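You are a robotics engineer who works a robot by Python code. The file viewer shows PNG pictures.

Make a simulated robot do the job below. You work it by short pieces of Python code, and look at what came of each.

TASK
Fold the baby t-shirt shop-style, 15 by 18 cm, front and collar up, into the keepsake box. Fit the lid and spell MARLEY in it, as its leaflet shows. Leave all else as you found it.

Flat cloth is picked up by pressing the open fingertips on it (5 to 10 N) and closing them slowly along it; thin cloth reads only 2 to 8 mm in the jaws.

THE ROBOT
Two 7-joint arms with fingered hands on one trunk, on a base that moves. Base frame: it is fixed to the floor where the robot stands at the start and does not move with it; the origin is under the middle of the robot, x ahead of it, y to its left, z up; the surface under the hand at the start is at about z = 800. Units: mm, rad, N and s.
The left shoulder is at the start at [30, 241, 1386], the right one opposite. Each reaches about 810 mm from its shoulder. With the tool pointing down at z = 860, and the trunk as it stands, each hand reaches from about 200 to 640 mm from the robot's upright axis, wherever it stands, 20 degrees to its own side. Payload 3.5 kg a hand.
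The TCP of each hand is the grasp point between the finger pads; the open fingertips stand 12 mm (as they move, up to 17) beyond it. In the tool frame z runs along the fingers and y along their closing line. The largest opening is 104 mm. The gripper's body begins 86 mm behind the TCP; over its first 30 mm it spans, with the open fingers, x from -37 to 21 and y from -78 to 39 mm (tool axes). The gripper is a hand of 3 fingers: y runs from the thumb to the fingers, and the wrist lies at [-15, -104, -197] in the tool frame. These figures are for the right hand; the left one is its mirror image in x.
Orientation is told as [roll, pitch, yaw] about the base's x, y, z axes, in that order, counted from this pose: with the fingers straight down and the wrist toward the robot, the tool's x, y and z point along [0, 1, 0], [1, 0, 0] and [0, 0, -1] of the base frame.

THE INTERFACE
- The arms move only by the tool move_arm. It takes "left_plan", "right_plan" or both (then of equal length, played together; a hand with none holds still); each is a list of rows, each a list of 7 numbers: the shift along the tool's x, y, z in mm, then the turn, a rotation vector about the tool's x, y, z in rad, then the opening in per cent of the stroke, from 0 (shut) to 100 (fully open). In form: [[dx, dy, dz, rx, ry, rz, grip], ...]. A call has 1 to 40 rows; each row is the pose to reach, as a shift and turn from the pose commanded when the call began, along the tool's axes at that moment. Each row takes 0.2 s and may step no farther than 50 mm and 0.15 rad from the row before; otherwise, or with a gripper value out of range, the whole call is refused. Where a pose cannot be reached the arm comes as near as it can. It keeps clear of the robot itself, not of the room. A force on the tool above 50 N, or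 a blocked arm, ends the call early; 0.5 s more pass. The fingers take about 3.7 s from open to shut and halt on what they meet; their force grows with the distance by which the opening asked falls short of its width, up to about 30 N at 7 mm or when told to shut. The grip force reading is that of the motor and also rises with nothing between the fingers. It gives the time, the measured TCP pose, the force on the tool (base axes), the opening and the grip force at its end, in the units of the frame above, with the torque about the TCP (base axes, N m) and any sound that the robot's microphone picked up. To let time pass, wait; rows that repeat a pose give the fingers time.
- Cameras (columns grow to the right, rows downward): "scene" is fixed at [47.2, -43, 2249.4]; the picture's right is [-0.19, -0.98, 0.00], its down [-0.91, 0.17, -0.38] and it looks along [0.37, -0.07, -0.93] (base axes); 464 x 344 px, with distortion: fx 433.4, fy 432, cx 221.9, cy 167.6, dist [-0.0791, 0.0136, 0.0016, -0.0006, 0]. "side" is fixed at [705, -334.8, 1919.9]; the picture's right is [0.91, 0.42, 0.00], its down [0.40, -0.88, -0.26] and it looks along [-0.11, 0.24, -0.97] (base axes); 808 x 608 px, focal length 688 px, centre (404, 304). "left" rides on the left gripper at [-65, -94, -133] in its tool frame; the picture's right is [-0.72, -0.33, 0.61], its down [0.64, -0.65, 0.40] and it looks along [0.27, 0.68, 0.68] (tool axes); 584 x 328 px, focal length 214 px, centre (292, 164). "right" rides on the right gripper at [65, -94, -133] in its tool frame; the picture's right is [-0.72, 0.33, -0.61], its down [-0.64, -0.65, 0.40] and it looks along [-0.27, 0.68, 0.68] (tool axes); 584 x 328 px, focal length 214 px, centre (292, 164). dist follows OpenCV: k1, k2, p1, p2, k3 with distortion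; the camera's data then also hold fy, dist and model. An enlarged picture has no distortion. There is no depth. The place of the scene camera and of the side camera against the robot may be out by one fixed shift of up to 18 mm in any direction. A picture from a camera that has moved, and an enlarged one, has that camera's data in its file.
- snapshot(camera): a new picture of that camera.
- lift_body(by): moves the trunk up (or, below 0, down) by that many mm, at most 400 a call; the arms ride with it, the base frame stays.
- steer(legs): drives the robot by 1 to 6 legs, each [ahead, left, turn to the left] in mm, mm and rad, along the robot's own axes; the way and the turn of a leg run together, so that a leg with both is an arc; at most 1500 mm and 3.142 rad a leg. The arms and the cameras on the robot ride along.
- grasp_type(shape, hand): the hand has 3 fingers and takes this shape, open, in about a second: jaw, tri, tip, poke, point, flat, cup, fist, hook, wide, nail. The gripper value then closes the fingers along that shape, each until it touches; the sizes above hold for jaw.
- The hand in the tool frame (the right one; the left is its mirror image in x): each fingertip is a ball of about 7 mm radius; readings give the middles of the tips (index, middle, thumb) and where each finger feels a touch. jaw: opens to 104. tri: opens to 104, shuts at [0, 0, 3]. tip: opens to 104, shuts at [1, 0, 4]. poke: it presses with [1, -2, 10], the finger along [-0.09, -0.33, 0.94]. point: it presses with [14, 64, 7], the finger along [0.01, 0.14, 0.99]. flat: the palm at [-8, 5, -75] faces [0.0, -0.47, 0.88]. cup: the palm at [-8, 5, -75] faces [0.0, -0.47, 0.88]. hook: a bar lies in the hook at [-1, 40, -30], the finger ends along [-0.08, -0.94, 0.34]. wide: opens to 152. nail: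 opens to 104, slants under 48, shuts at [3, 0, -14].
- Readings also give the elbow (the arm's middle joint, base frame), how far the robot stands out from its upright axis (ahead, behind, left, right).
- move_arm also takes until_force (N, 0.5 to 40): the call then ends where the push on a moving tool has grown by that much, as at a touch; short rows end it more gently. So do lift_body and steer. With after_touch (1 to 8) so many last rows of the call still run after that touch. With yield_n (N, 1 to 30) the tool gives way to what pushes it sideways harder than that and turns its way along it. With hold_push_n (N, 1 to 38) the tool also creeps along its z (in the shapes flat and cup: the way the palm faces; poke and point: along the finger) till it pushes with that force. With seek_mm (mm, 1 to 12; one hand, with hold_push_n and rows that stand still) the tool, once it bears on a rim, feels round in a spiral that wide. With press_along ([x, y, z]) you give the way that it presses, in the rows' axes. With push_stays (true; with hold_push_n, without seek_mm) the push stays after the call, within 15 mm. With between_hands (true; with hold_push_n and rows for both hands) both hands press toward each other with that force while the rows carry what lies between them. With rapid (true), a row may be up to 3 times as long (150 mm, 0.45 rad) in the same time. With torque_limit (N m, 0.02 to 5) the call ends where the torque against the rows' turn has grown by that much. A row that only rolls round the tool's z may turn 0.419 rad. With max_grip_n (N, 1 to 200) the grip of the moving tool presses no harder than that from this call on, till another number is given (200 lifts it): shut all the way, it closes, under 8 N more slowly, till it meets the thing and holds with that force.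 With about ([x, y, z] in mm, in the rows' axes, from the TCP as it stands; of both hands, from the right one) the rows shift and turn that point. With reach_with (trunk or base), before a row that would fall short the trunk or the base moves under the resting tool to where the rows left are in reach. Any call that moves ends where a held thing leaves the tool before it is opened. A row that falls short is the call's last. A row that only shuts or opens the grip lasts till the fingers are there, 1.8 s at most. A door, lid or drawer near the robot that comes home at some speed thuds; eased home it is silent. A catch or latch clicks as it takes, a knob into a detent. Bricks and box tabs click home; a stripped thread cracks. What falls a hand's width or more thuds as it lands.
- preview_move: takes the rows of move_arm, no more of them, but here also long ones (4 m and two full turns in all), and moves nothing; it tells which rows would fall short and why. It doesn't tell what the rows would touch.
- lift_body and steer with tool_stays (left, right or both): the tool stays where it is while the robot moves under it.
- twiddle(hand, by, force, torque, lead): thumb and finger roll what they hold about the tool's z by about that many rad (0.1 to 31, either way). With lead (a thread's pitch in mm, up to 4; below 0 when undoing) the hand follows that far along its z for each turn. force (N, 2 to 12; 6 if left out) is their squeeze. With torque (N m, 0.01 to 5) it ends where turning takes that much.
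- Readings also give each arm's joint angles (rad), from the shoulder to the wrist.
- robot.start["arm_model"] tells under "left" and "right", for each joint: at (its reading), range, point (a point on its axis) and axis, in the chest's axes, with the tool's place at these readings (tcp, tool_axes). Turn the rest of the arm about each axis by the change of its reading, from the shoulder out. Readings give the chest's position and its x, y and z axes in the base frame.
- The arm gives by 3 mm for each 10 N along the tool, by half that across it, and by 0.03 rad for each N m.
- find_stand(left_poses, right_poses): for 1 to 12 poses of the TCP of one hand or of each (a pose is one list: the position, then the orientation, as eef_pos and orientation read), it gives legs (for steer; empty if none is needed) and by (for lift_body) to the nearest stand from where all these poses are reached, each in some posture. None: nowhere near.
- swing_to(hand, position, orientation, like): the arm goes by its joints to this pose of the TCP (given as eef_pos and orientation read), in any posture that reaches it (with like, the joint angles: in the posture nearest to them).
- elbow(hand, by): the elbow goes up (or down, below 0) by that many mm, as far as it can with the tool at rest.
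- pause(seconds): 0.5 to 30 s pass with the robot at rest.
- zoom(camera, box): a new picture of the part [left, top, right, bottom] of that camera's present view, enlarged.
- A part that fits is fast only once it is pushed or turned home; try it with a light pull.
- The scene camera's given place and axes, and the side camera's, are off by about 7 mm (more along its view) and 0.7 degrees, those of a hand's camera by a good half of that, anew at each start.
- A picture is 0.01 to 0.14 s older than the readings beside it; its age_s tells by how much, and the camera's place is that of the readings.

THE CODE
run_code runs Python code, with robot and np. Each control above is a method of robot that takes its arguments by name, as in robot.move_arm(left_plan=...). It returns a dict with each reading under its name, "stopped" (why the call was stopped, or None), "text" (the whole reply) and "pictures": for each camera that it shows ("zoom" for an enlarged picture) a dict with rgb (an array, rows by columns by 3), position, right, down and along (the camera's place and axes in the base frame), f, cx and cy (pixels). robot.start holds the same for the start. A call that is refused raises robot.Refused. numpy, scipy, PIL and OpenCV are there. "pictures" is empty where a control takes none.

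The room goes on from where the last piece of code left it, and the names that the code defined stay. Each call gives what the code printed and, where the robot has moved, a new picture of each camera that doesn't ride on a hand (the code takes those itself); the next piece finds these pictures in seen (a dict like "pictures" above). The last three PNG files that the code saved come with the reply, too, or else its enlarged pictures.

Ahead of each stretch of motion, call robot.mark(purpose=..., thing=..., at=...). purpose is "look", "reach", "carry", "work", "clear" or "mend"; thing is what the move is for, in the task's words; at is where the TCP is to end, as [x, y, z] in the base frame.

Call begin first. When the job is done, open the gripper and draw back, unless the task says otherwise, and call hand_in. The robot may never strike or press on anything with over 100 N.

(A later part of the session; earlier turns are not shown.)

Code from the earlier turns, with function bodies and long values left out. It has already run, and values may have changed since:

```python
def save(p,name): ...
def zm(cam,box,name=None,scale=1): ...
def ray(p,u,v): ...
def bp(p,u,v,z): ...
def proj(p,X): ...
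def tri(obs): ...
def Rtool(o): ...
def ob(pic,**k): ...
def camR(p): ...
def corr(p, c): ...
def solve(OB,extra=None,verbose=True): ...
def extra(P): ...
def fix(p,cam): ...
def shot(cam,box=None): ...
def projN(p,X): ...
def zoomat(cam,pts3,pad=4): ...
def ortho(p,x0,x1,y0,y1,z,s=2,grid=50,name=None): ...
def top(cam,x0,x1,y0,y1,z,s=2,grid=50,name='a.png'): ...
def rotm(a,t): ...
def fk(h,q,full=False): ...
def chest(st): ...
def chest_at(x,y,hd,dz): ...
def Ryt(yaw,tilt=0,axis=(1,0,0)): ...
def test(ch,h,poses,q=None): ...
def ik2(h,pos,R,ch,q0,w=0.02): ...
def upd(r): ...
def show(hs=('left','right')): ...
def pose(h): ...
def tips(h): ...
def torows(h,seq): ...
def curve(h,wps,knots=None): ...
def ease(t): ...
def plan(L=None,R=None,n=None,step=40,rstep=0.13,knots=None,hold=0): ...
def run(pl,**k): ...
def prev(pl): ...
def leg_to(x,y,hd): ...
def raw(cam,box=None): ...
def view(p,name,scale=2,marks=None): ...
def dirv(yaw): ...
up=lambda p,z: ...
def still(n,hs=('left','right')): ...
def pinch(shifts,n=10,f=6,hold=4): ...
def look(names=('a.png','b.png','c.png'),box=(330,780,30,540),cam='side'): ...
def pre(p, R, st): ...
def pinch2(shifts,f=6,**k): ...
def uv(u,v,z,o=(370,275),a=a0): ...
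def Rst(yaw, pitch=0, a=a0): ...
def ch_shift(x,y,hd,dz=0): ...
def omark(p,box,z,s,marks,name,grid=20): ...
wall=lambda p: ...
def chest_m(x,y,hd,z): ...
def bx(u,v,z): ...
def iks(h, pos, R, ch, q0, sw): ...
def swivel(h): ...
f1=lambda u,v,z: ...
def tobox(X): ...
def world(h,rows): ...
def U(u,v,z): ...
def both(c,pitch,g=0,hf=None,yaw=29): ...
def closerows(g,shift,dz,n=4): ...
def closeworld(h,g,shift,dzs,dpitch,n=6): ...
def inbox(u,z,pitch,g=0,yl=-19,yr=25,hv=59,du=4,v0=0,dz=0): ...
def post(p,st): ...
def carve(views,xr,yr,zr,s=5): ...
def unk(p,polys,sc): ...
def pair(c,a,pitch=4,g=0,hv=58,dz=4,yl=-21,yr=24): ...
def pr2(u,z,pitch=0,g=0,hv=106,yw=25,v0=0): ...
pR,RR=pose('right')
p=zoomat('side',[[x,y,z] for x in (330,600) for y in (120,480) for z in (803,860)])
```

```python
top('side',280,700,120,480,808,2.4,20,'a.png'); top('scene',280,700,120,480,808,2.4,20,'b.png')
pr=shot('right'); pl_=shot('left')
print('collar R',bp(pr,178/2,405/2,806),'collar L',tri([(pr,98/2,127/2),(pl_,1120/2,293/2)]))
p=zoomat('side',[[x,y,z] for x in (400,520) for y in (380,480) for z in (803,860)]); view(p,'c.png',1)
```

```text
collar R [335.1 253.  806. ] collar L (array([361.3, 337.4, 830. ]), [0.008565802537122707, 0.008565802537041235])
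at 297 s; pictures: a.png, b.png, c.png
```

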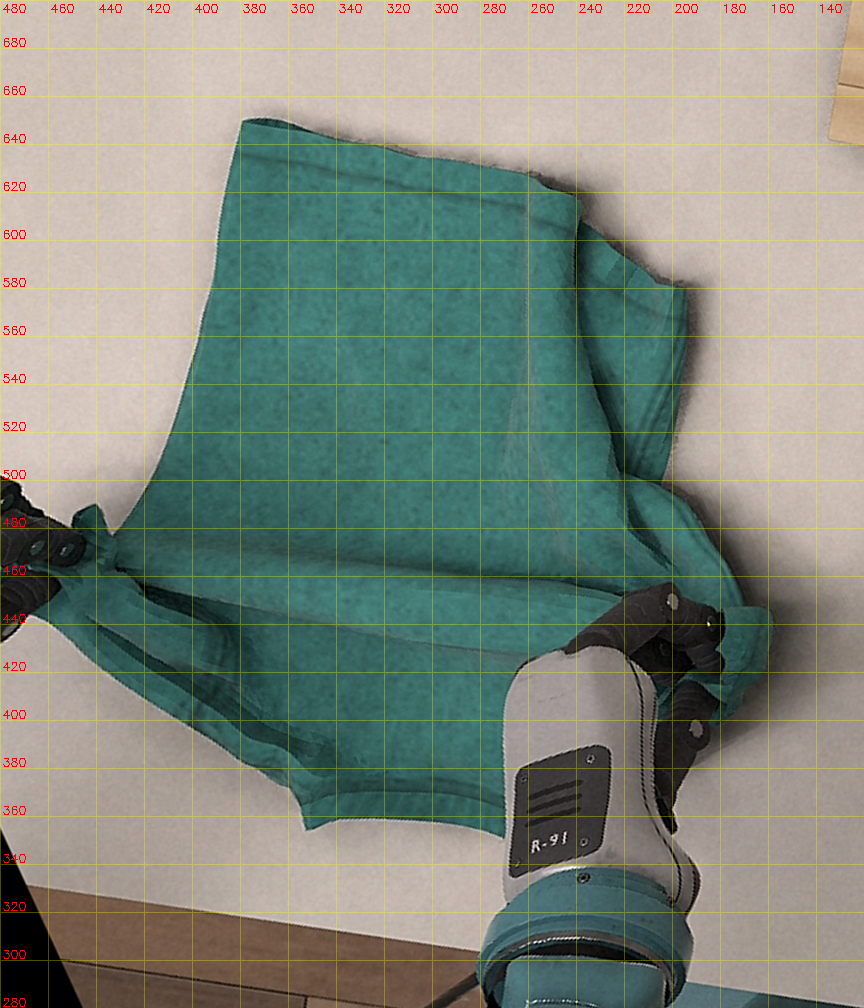

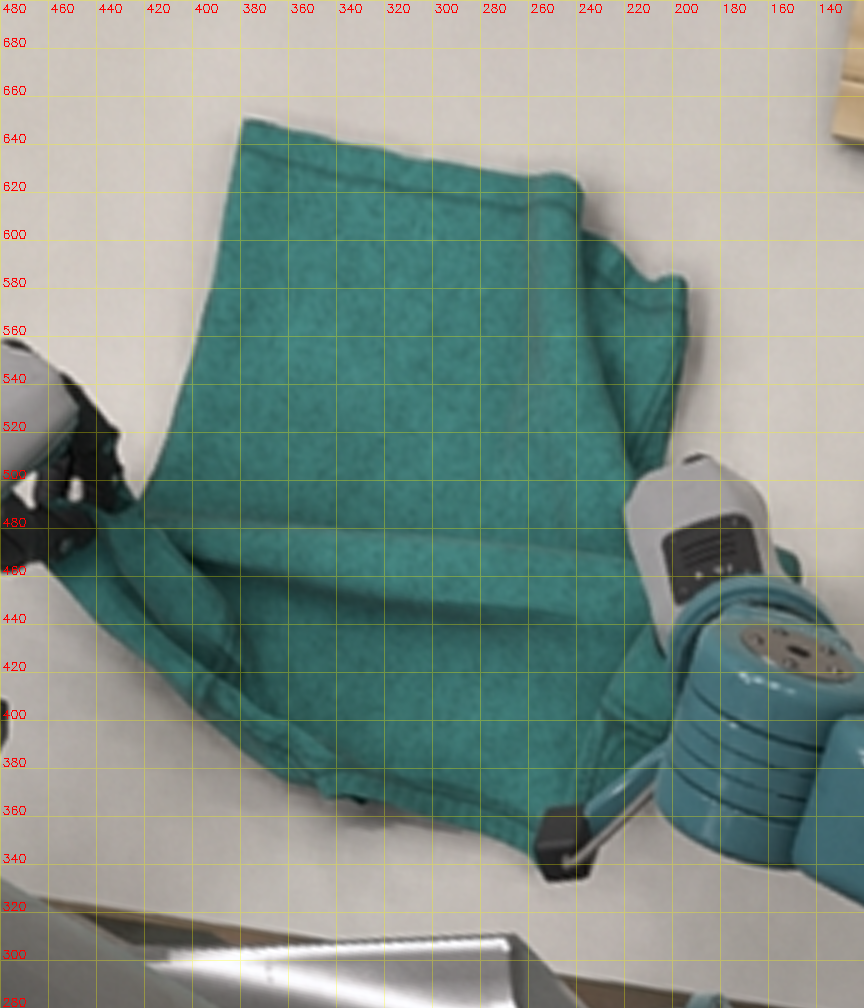

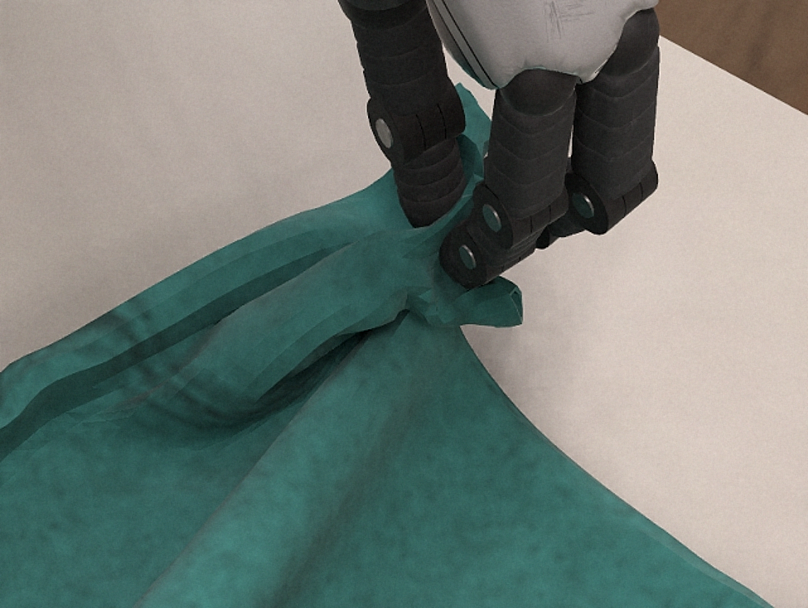

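```python
robot.mark(purpose='mend',thing='baby t-shirt',at=[462,452,828])
r=run(plan(L=[(np.array([461,451,829.]),Ryt(-20),0)],R=[(np.array([417,150,829.]),Ryt(10),0)],n=4),until_force=5); show()
Lw=[(np.array([463,455,826.]),Ryt(-18),16),(np.array([474,474,822.]),Ryt(-16),18),(np.array([484,492,822.]),Ryt(-16),18),(np.array([500,492,858.]),Ryt(-18),24)]
Rw=[(np.array([418,146,826.]),Ryt(8),16),(np.array([423,125,822.]),Ryt(6),18),(np.array([428,104,822.]),Ryt(6),18),(np.array([446,108,862.]),Ryt(6),24)]
pl=plan(L=Lw,R=Rw,n=12)
for k in pl:
    for r_ in pl[k]:
        if r_[6]<12.5: r_[6]=0
prev(pl)
view(shot('right'),'b.png',2); view(shot('left'),'c.png',2);top('side',280,700,80,520,808,2,20,'a.png');
```

```text
t 298.6 stopped None base [83.5, 275.9, 0.04] chest [98.4, 276.4, 1374.4]
  left pos [461.0, 450.8, 828.6] ori [ -0.3  -0.3 -19.9] F [-0.1, -2.3, 0.2] gap 1.5 gf 30.0 
     tips [[-6.8, 11.1, 4.7], [11.3, 3.0, 2.6], [-4.0, -3.2, 1.4]] elb [196.0, 691.0, 1141.0] q [0.37, 0.68, -1.14, 1.66, 0.12, -0.71, 0.85]
  right pos [417.3, 150.2, 829.3] ori [ 0.3 -0.1 10. ] F [-0.1, 1.0, 0.5] gap 4.0 gf 8.9 
     tips [[6.5, 8.7, 2.8], [-10.4, 9.0, 3.6], [-0.1, -3.5, 1.4]] elb [170.0, -107.0, 1110.0] q [0.11, 0.58, -1.01, 1.81, -0.2, -0.98, 1.09]
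{'left_plan': 12, 'right_plan': 12} every row is in reach
left fingertips at the last pose, as now bent (base frame): [[509.0, 483.0, 854.0], [507.0, 501.0, 856.0], [496.0, 489.0, 857.0]]
right fingertips at the last pose, as now bent (base frame): [[454.0, 114.0, 859.0], [455.0, 98.0, 858.0], [441.0, 107.0, 860.0]]
at 299 s; pictures: scene, side, b.png, c.png, a.png
```

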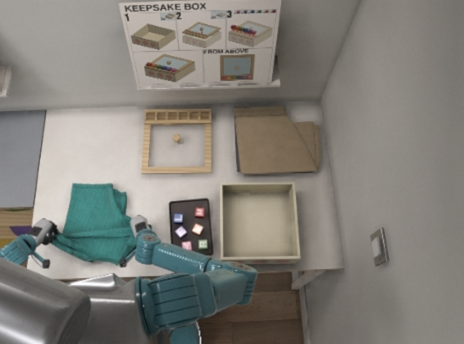

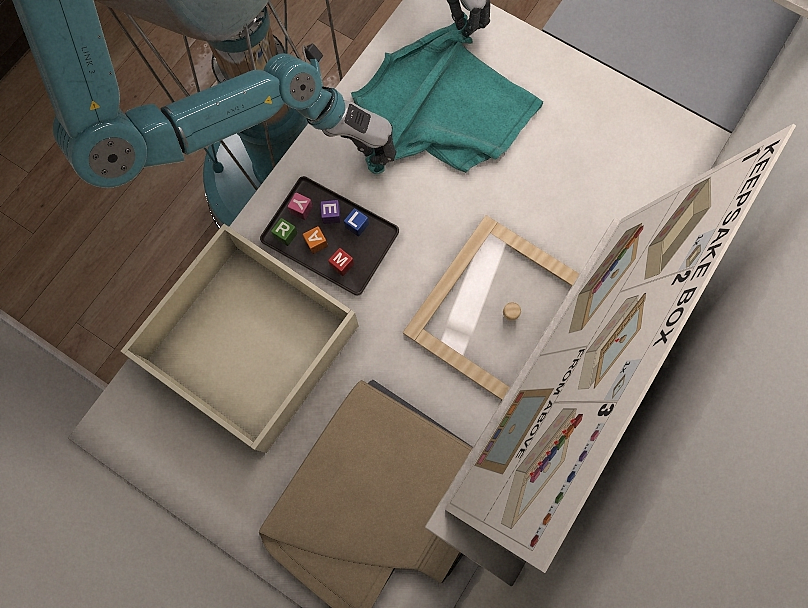

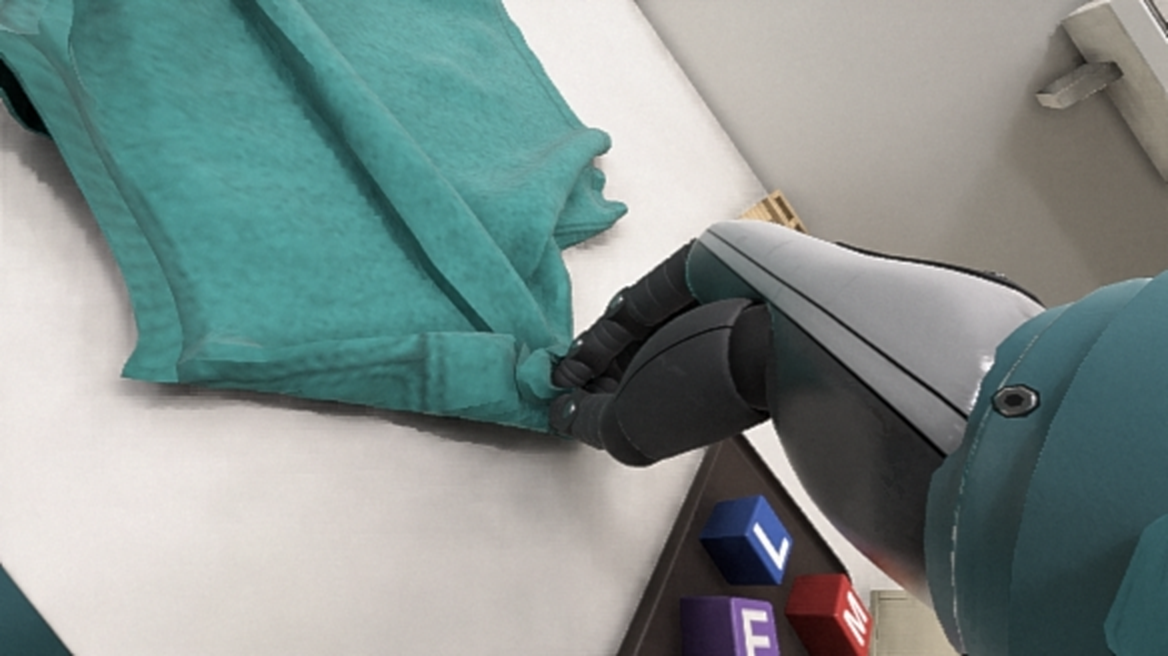

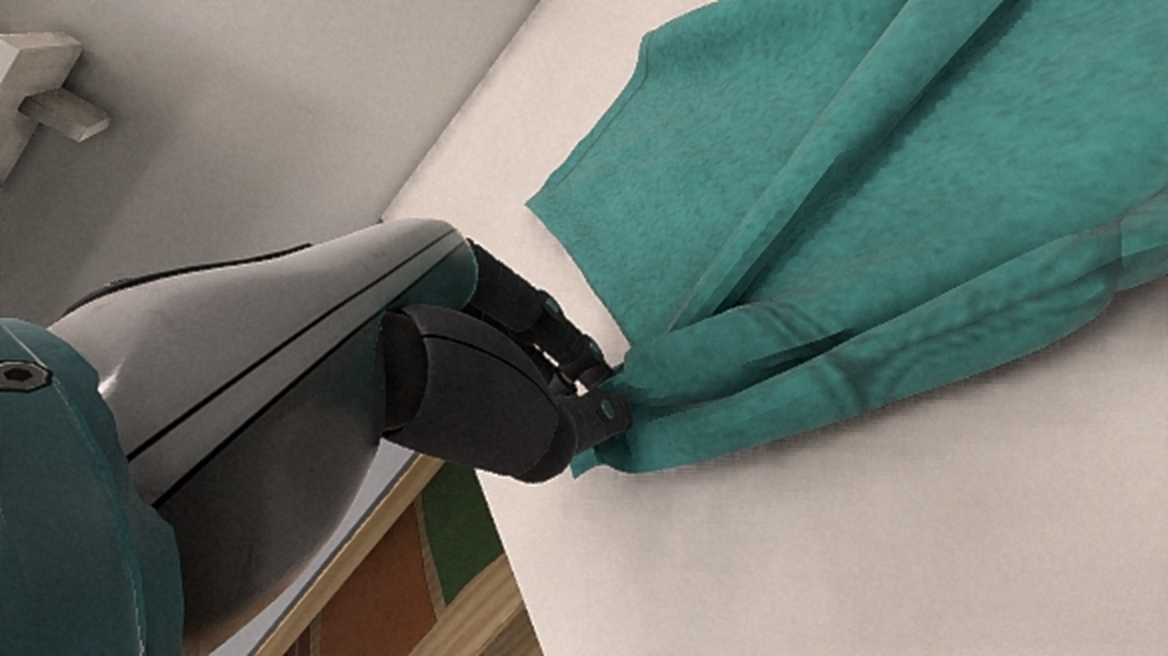

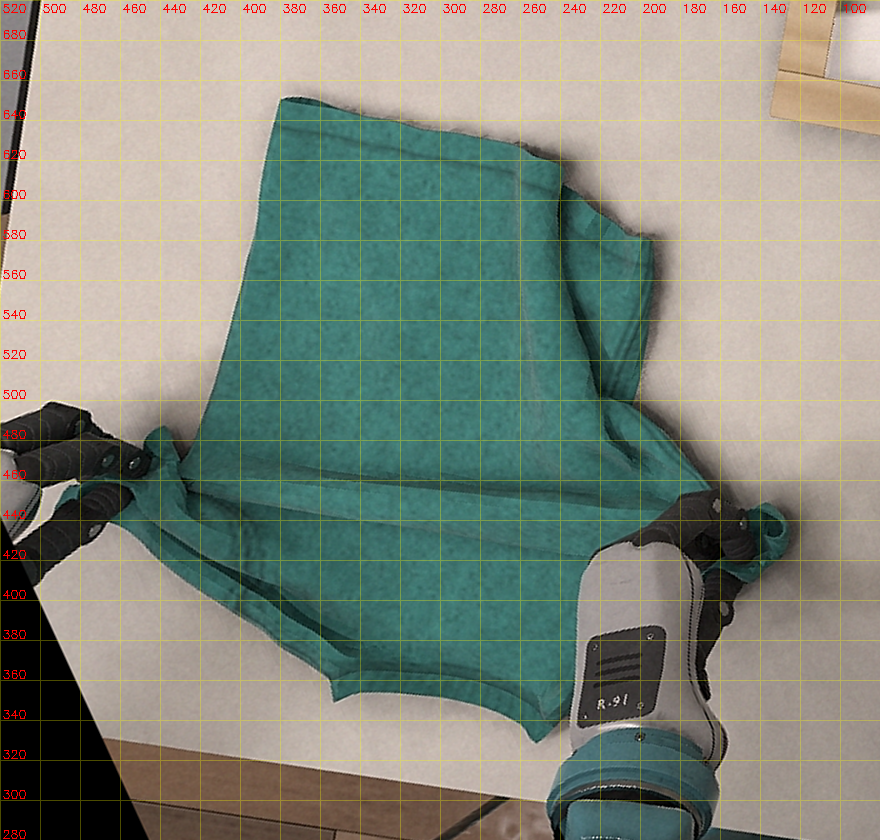

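```python
r=run(pl,max_grip_n=200); show()
view(shot('right'),'b.png',2); view(shot('left'),'c.png',2);top('side',280,700,80,520,808,2,20,'a.png');
```

```text
t 301.6 stopped None base [83.5, 275.9, 0.04] chest [98.5, 276.5, 1374.3]
  left pos [500.0, 491.8, 858.3] ori [  0.1   0.2 -18. ] F [0.1, -0.9, 0.7] gap 24.5 gf 0.0 
     tips [[-6.7, 19.2, 4.0], [10.0, 19.2, 4.1], [-0.1, -20.2, 3.1]] elb [217.0, 712.0, 1168.0] q [0.5, 0.76, -1.16, 1.66, 0.3, -0.71, 0.78]
  right pos [445.8, 107.5, 861.7] ori [-0.1  0.   5.7] F [-0.7, 0.3, 0.5] gap 22.8 gf 0.1 
     tips [[5.8, 19.2, 4.4], [-10.5, 18.6, 4.4], [0.8, -19.5, 3.6]] elb [182.0, -135.0, 1130.0] q [0.15, 0.69, -0.94, 1.9, -0.07, -1.04, 1.09]
at 302 s; pictures: scene, side, b.png, c.png, a.png
```

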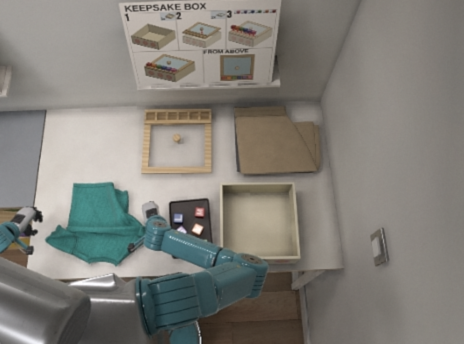

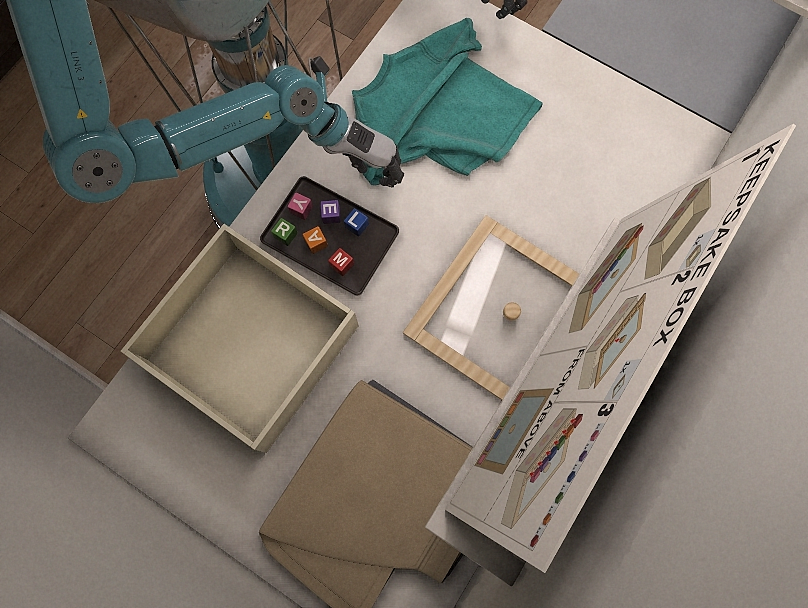

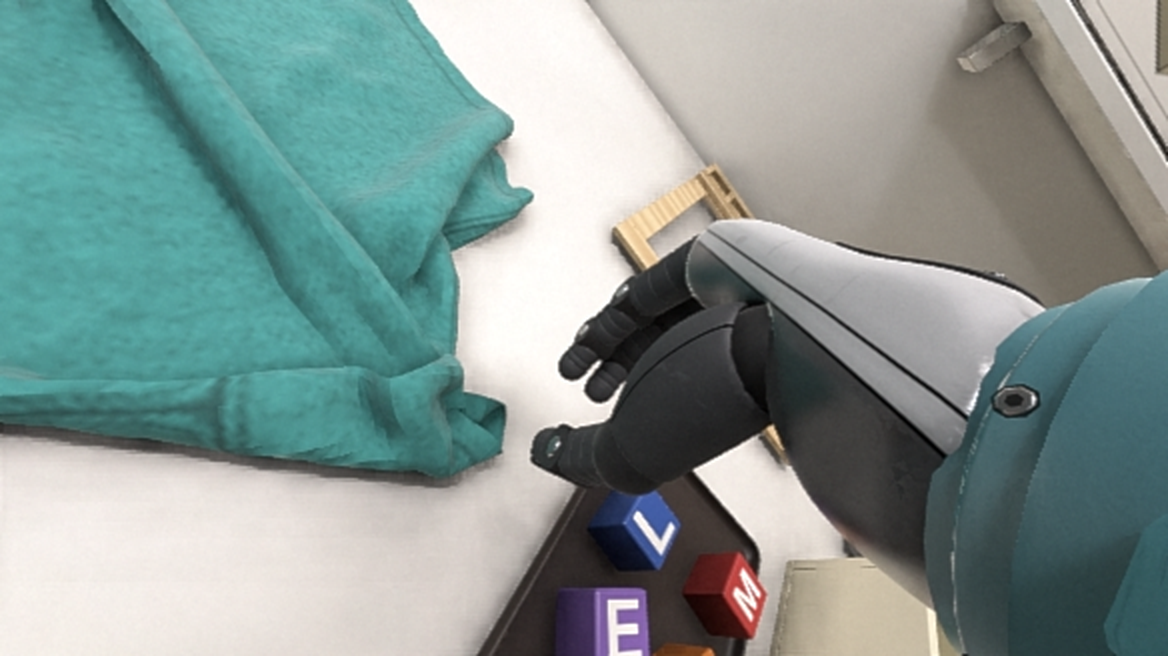

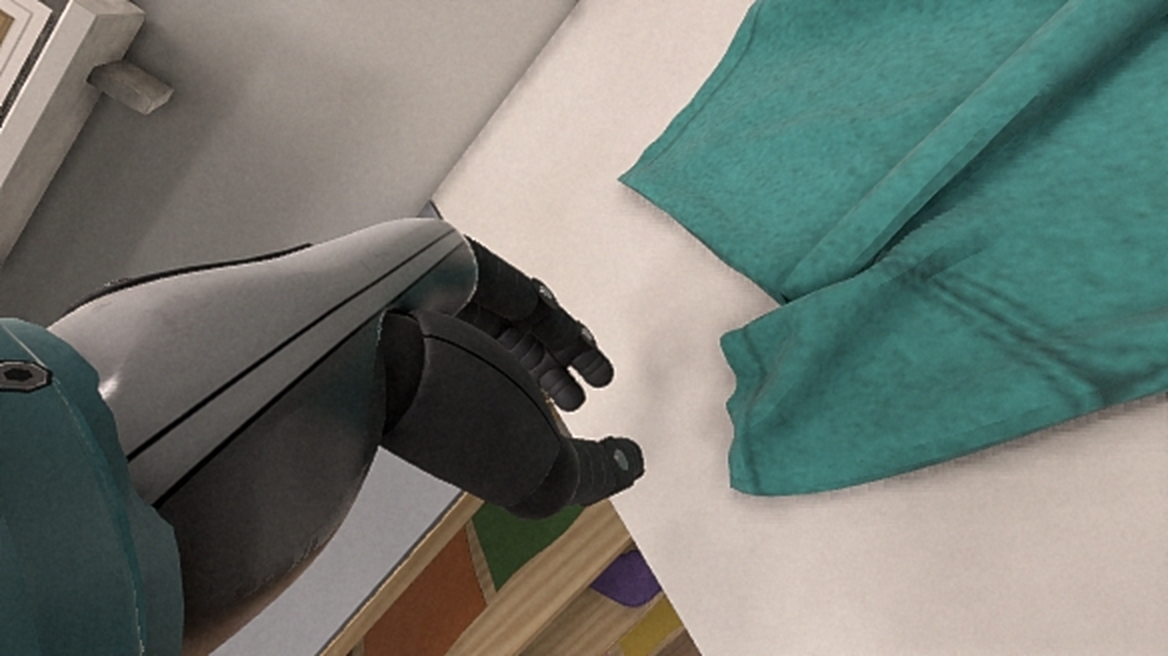

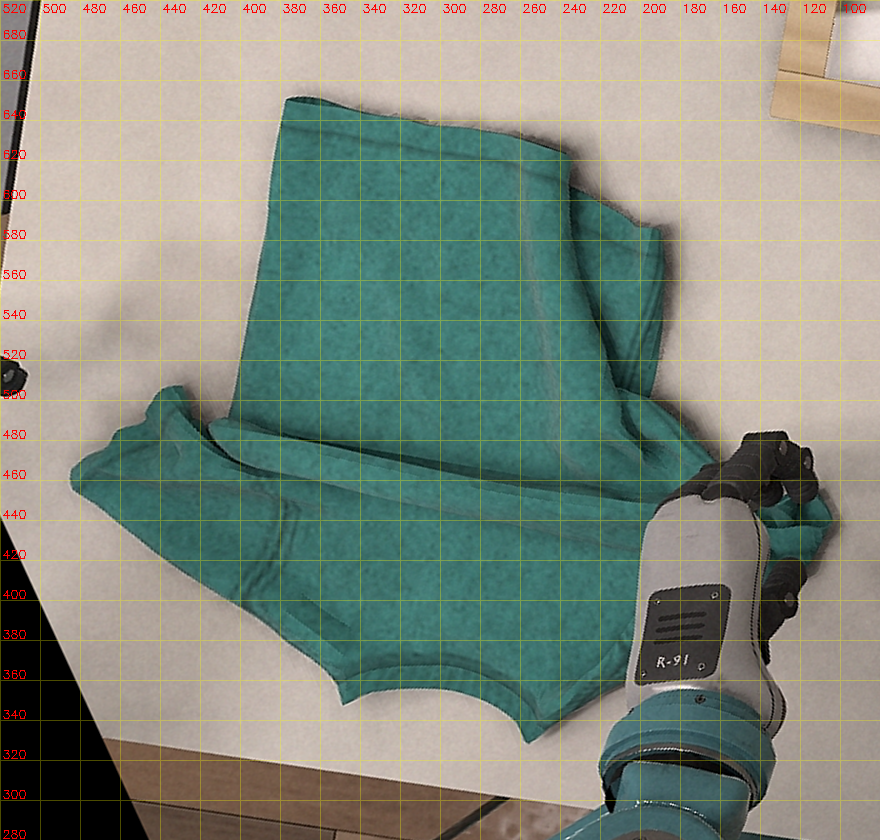

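```python
aS=-5.0; oS=(345,302)
ch=chest_m(83.5,276,0.04,1285)
test(ch,'left',[(np.array([618,352,813.]),Ryt(-25)),(np.array([675,368,813.]),Ryt(-25)),(np.array([440,135,813.]),Ryt(-70)),(np.array([455,310,830.]),Ryt(-70,-15)),(np.array([675,385,813.]),Ryt(-80)),(np.array([670,310,826.]),Ryt(-80,18))])
test(ch,'right',[(np.array([567,199,813.]),Ryt(85)),(np.array([660,165,826.]),Ryt(80)),(np.array([665,245,826.]),Ryt(80,-18)),(np.array([465,460,813.]),Ryt(70)),(np.array([455,290,830.]),Ryt(70,15))])
pl=plan(L=[(np.array([618,352,940.]),Ryt(-25),36)],R=[(np.array([567,199,940.]),Ryt(85),20)],n=8); prev(pl)
```

```text
left [618. 352. 813.] err 0 0.00 margin 0.65 q [0.71, 0.25, -0.96, 1.28, 0.42, -0.89, 0.36] elb [ 310.  579. 1052.] wr [ 530.  410. 1010.]
left [675. 368. 813.] err 0 0.00 margin 0.56 q [0.86, 0.15, -0.94, 0.93, 0.59, -0.76, 0.16] elb [ 346.  551. 1079.] wr [ 587.  426. 1010.]
left [440. 135. 813.] err 0 0.00 margin 0.40 q [0.76, -0.0, -1.4, 1.35, 0.63, -0.86, 0.06] elb [ 318.  496. 1051.] wr [ 418.  238. 1010.]
left [455. 310. 830.] err 0 0.00 margin 0.82 q [0.59, 0.59, -1.14, 1.7, 1.21, -0.62, -0.54] elb [ 257.  669. 1057.] wr [434. 461. 994.]
left [675. 385. 813.] err 15 0.07 margin 0.17 q [1.14, -0.0, -1.09, 0.2, 1.72, -0.97, -1.59] elb [ 394.  503. 1145.] wr [ 643.  488. 1018.]
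left [670. 310. 826.] err 17 0.08 margin 0.17 q [1.23, -0.22, -1.58, 0.2, 1.7, -0.89, -1.15] elb [ 390.  435. 1163.] wr [ 635.  358. 1051.]
right [567. 199. 813.] err 0 0.00 margin 0.56 q [0.57, 0.15, -0.39, 1.2, 0.9, -1.34, -1.21] elb [ 307.    9. 1029.] wr [ 573.   94. 1010.]
right [660. 165. 826.] err 0 0.00 margin 0.48 q [0.95, 0.08, -0.33, 0.52, 0.97, -1.22, -1.45] elb [ 392.   33. 1109.] wr [ 657.   59. 1023.]
right [665. 245. 826.] err 6 0.03 margin 0.17 q [1.19, -0.16, -1.14, 0.21, 1.28, -0.98, -1.14] elb [ 408.  122. 1160.] wr [ 651.  203. 1048.]
right [465. 460. 813.] err 0 0.00 margin 0.32 q [0.92, -0.08, -1.54, 1.17, 0.74, -0.74, 0.18] elb [ 362.   99. 1082.] wr [ 443.  357. 1010.]
right [455. 290. 830.] err 0 0.00 margin 0.79 q [0.87, 0.61, -1.56, 1.72, 0.91, -0.37, 0.03] elb [ 337. -103. 1097.] wr [433. 139. 994.]
{'left_plan': 15, 'right_plan': 15} every row is in reach
left fingertips at the last pose, as now bent (base frame): [[633.0, 338.0, 936.0], [640.0, 354.0, 936.0], [600.0, 360.0, 937.0]]
right fingertips at the last pose, as now bent (base frame): [[562.0, 218.0, 936.0], [579.0, 217.0, 936.0], [565.0, 179.0, 937.0]]
at 302 s; pictures: scene, side
```

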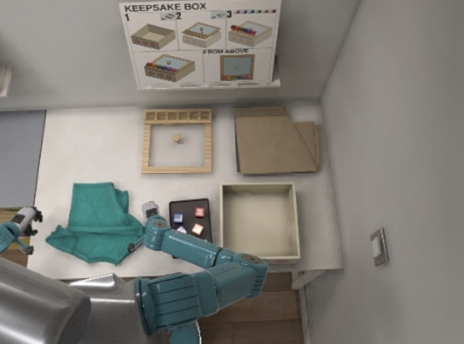

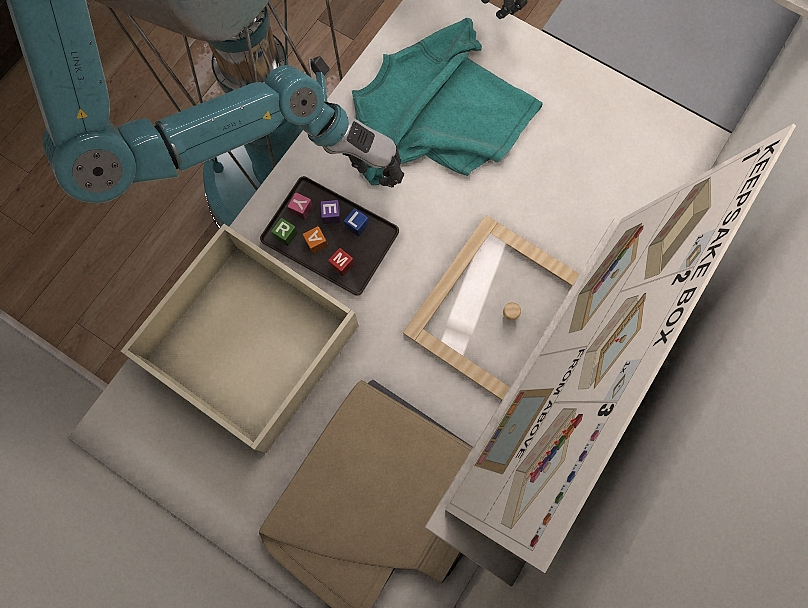

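```python
robot.mark(purpose='reach',thing='baby t-shirt',at=[567,199,850])
pl=plan(L=[(np.array([618,352,986.]),Ryt(-25),36)],R=[(np.array([567,199,986.]),Ryt(85),20)],n=8)
r=run(pl); show()
r=upd(robot.lift_body(by=-134)); show()
pr=shot('right'); pl_=shot('left'); T=list(tips('left'))+list(tips('right'))
omark(pl_,(500,680,160,400),808,4,T,'b.png'); omark(pr,(500,680,160,400),808,4,T,'c.png')
top('side',280,700,80,520,808,2,20,'a.png');
```

```text
t 305.0 stopped None base [83.5, 275.9, 0.04] chest [98.5, 276.6, 1375.0]
  left pos [617.7, 351.8, 985.9] ori [  0.1   0.2 -25.1] F [-0.4, -1.3, 0.5] gap 36.0 gf 0.1 
     tips [[-6.2, 24.6, 3.8], [11.0, 24.6, 4.5], [0.0, -25.6, 3.5]] elb [338.0, 612.0, 1200.0] q [0.92, 0.37, -1.18, 1.44, 0.62, -1.0, 0.55]
  right pos [566.4, 199.0, 986.5] ori [-0.1 -0.1 85. ] F [0.0, -0.4, 0.1] gap 20.0 gf 0.1 
     tips [[6.5, 17.2, 4.1], [-11.3, 18.1, 3.6], [0.4, -18.1, 3.2]] elb [365.0, -88.0, 1233.0] q [1.02, 0.55, -1.28, 1.36, 1.57, -0.96, -0.85]
t 307.2 stopped None base [83.4, 275.9, 0.04] chest [122.5, 277.5, 1241.0]
  left pos [617.7, 352.3, 853.0] ori [  0.2   0.  -25. ] F [-0.4, -1.4, 0.0] gap 36.0 gf 0.2 
     tips [[-6.2, 24.6, 3.8], [11.0, 24.6, 4.5], [0.0, -25.6, 3.5]] elb [321.0, 592.0, 1012.0] q [0.74, 0.29, -0.84, 1.56, 0.43, -1.18, 0.36]
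  right pos [566.2, 198.6, 853.2] ori [-0.2 -0.1 84.8] F [-0.8, 0.1, 0.1] gap 20.0 gf 0.1 
     tips [[6.5, 17.2, 4.1], [-11.3, 18.1, 3.6], [0.4, -18.1, 3.2]] elb [354.0, -83.0, 1047.0] q [0.83, 0.52, -0.91, 1.5, 1.3, -1.17, -0.8]
at 307 s; pictures: scene, side, b.png, c.png, a.png
```

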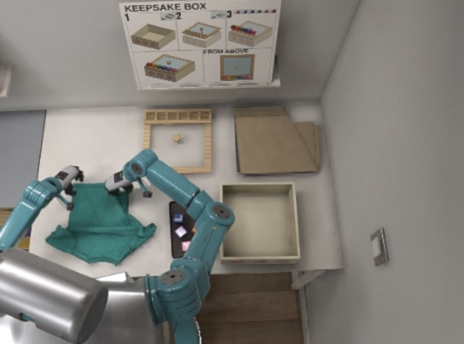

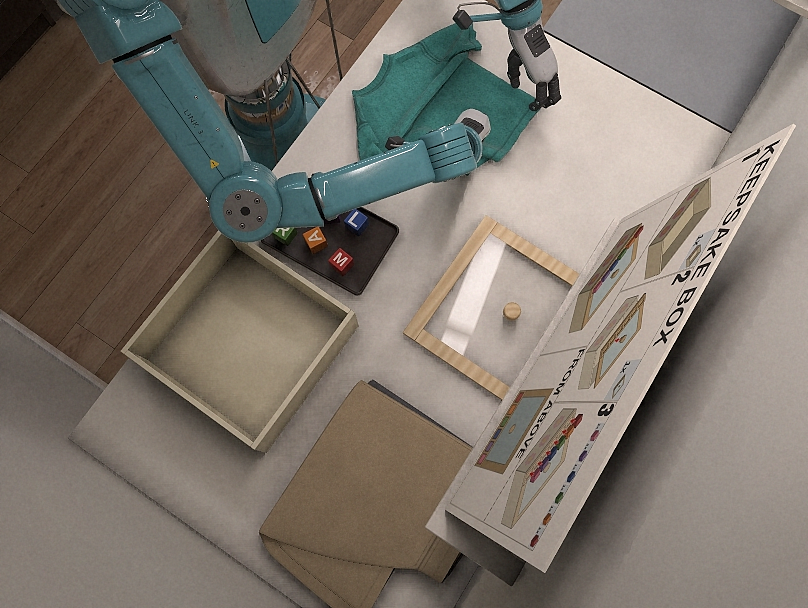

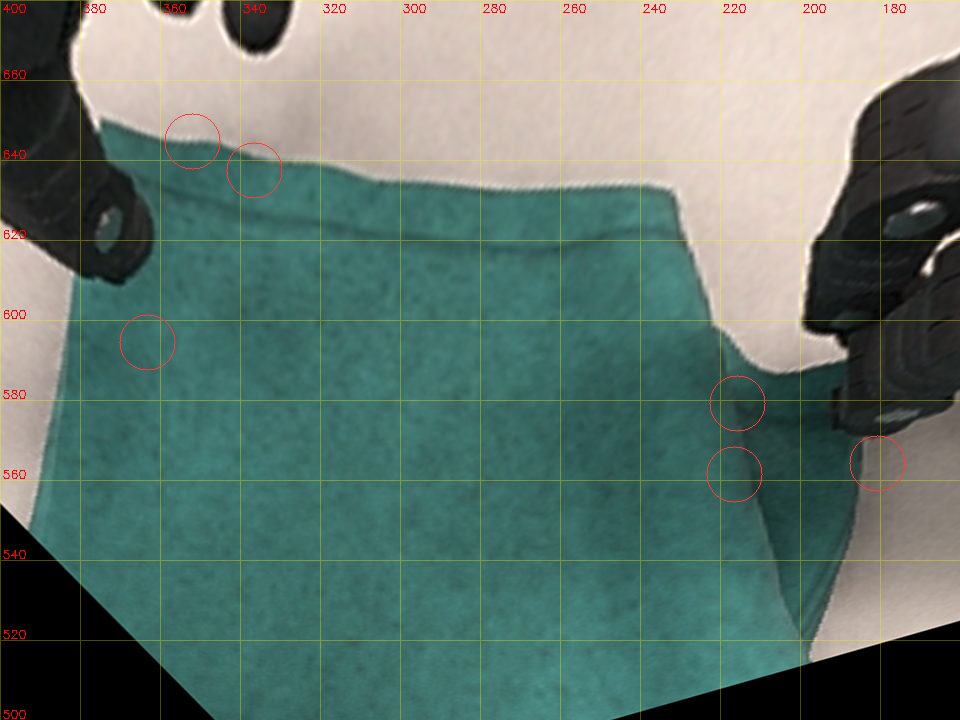

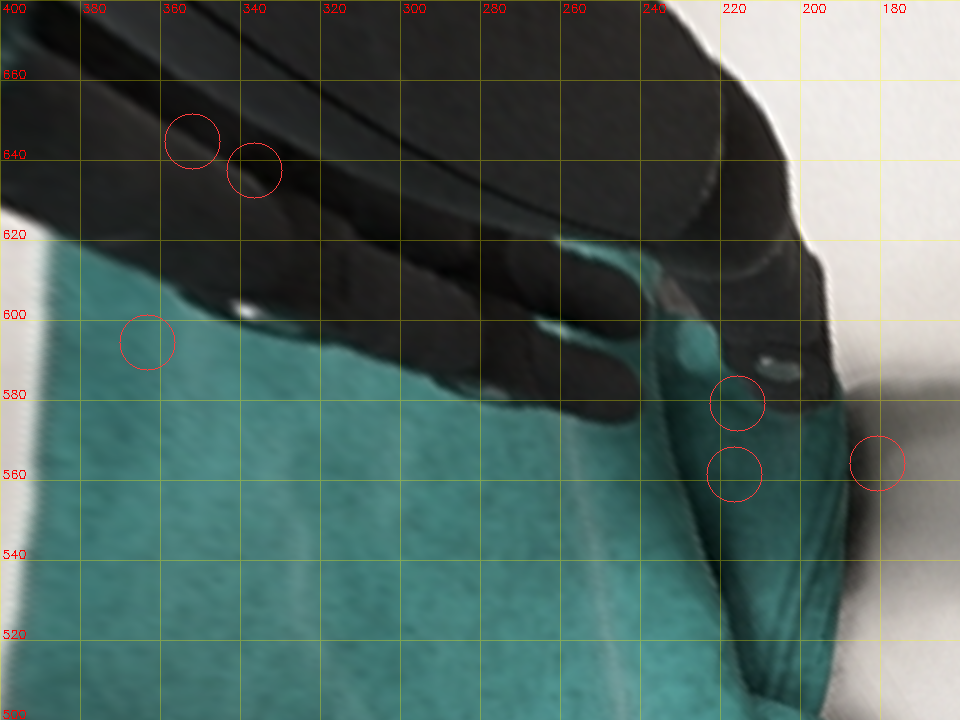

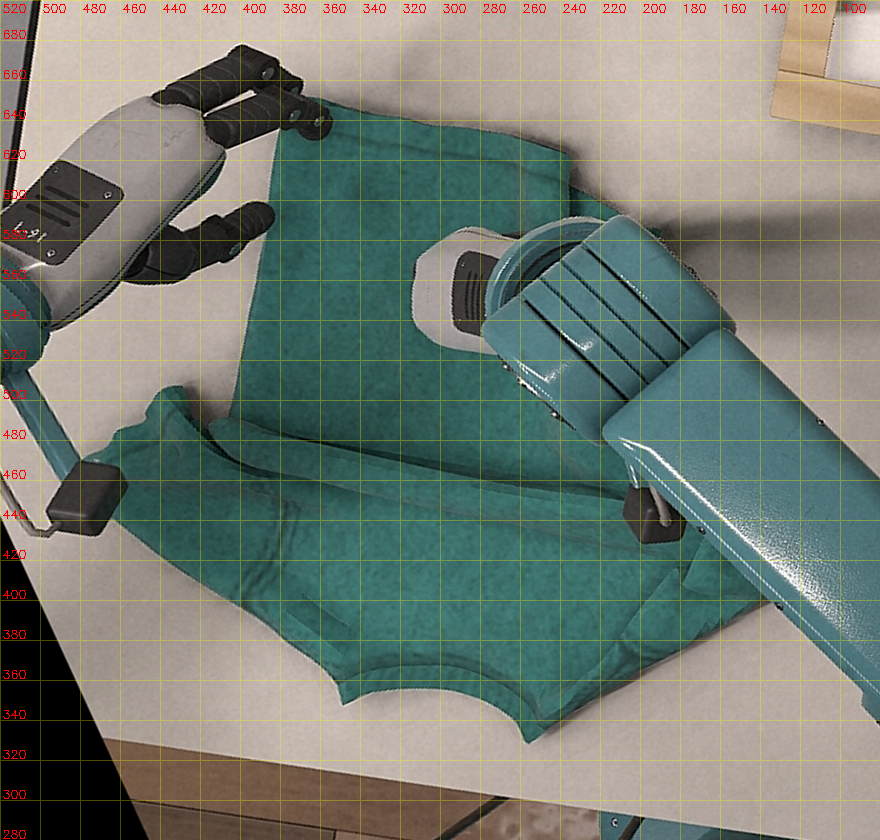

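```python
Lw=[(np.array([612,353,832.]),Ryt(-25),36),(np.array([610,353,821.]),Ryt(-25),36),(np.array([610,353,817.]),Ryt(-25),36)]
Rw=[(np.array([566,193,832.]),Ryt(85),20),(np.array([566,194,820.]),Ryt(85),20),(np.array([566,200,817.]),Ryt(85),20)]
r=run(plan(L=Lw,R=Rw,n=6)); r=run(still(5),hold_push_n=6); show()
view(shot('right'),'b.png',2)
r=pinch2({'right':8},f=7); show()
view(shot('right'),'c.png',2)
```

```text
t 310.1 stopped None base [83.5, 275.9, 0.04] chest [122.3, 277.6, 1240.9]
  left pos [610.6, 352.1, 813.2] ori [  0.2  -0.2 -25. ] F [-0.8, -0.5, 6.1] gap 37.8 gf 0.1 
     tips [[-6.2, 24.6, 3.8], [11.0, 24.6, 4.5], [0.0, -25.6, 3.5]] elb [307.0, 589.0, 1001.0] q [0.68, 0.28, -0.86, 1.5, 0.39, -1.08, 0.36]
  right pos [566.3, 201.0, 813.0] ori [-0.2 -0.3 84.9] F [-0.9, -0.2, 5.0] gap 20.0 gf 0.0 
     tips [[6.5, 17.2, 4.1], [-10.7, 15.8, 3.4], [0.4, -18.1, 3.2]] elb [348.0, -71.0, 1035.0] q [0.79, 0.47, -0.93, 1.4, 1.29, -1.1, -0.89]
t 312.2 stopped None base [83.5, 275.9, 0.04] chest [122.4, 277.5, 1240.9]
  left pos [610.9, 351.7, 813.6] ori [  0.1  -0.2 -25. ] F [0.0, -0.9, 6.6] gap 36.2 gf 0.1 
     tips [[-6.3, 26.5, 4.1], [11.1, 25.8, 3.1], [0.0, -25.6, 3.5]] elb [307.0, 589.0, 1001.0] q [0.68, 0.28, -0.86, 1.5, 0.39, -1.08, 0.36]
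  right pos [568.1, 208.8, 811.8] ori [-0.3 -0.4 84.8] F [1.1, -0.2, 6.8] gap 7.0 gf 29.8 
     tips [[6.8, 8.9, 3.0], [-11.2, 7.9, 1.2], [0.3, -4.9, 0.4]] elb [350.0, -65.0, 1033.9] q [0.8, 0.45, -0.93, 1.38, 1.28, -1.1, -0.89]
at 312 s; pictures: scene, side, b.png, c.png
```

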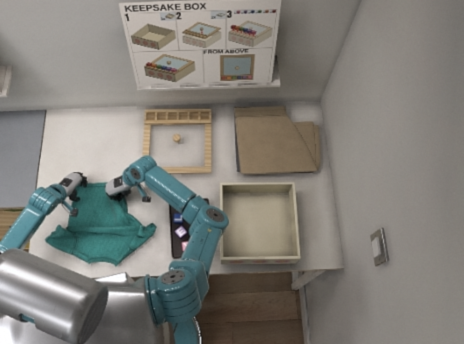

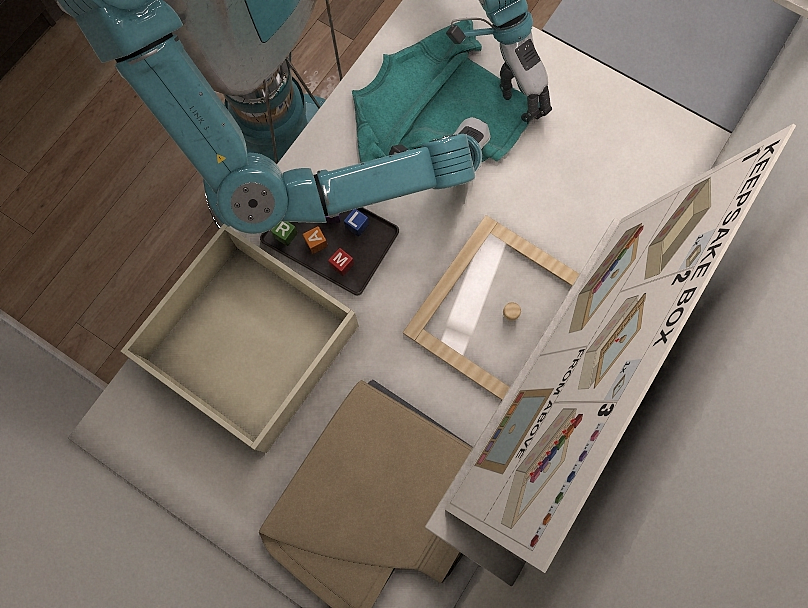

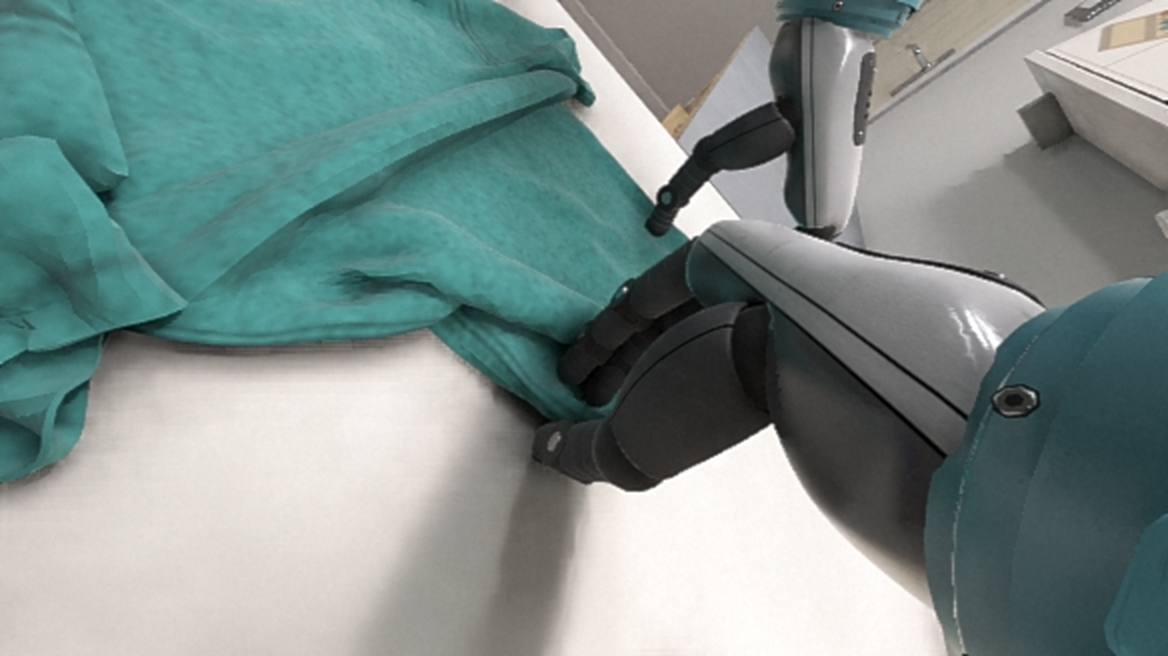

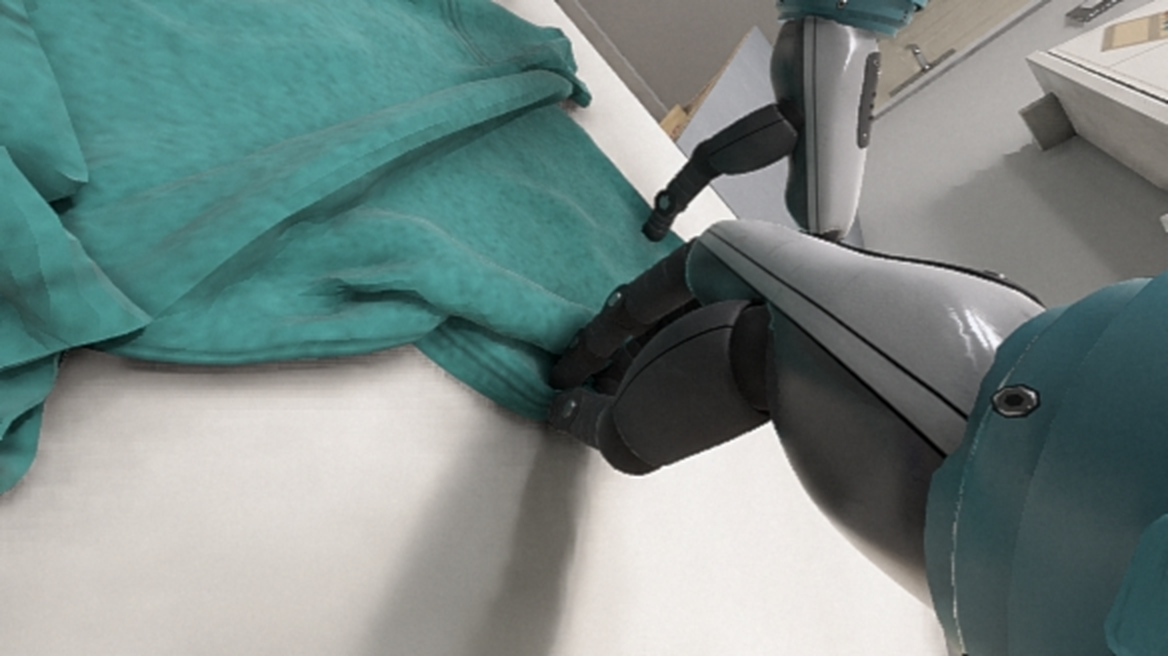

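```python
pL,RL=pose('left'); pR,RR=pose('right')
Lw=[(pL+[6,2,0],RL,36),(pL+[30,10,0],RL,36),(np.array([672,369,pL[2]]),RL,36)]
Rw=[(np.array([582,180,836.]),Ryt(84),0),(np.array([625,166,844.]),Ryt(83),0),(np.array([667,168,832.]),Ryt(82),0)]
pl=plan(L=Lw,R=Rw,n=10); prev(pl)
robot.mark(purpose='mend',thing='baby t-shirt',at=[667,168,830])
r=run(pl); show()
top('scene',300,740,80,520,806,2,20,'a.png'); view(shot('right'),'b.png',2); view(shot('left'),'c.png',2)
```

```text
{'left_plan': 10, 'right_plan': 10} every row is in reach
left fingertips at the last pose, as now bent (base frame): [[693.0, 353.0, 806.0], [700.0, 369.0, 806.0], [648.0, 381.0, 807.0]]
right fingertips at the last pose, as now bent (base frame): [[660.0, 175.0, 825.0], [678.0, 174.0, 826.0], [667.0, 165.0, 828.0]]
t 315.7 stopped None base [83.5, 275.9, 0.04] chest [122.6, 277.4, 1240.9]
  left pos [671.4, 369.0, 813.3] ori [  0.   -0.2 -25.1] F [-1.5, -1.9, 5.6] gap 24.5 gf 0.3 
     tips [[-6.2, 18.4, 4.0], [11.1, 18.9, 4.0], [0.1, -19.4, 2.7]] elb [343.0, 570.0, 1026.0] q [0.82, 0.21, -0.84, 1.19, 0.52, -0.96, 0.2]
  right pos [665.7, 167.9, 827.8] ori [ 0.4  0.5 82.4] F [-0.1, 0.2, 0.4] gap 2.2 gf 30.2 
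     tips [[6.6, 6.1, 3.4], [-12.3, 8.1, 3.6], [-2.8, -2.1, 1.2]] elb [405.0, -13.0, 1080.0] q [1.04, 0.27, -0.86, 0.77, 1.41, -1.19, -1.23]
at 316 s; pictures: scene, side, a.png, b.png, c.png
```

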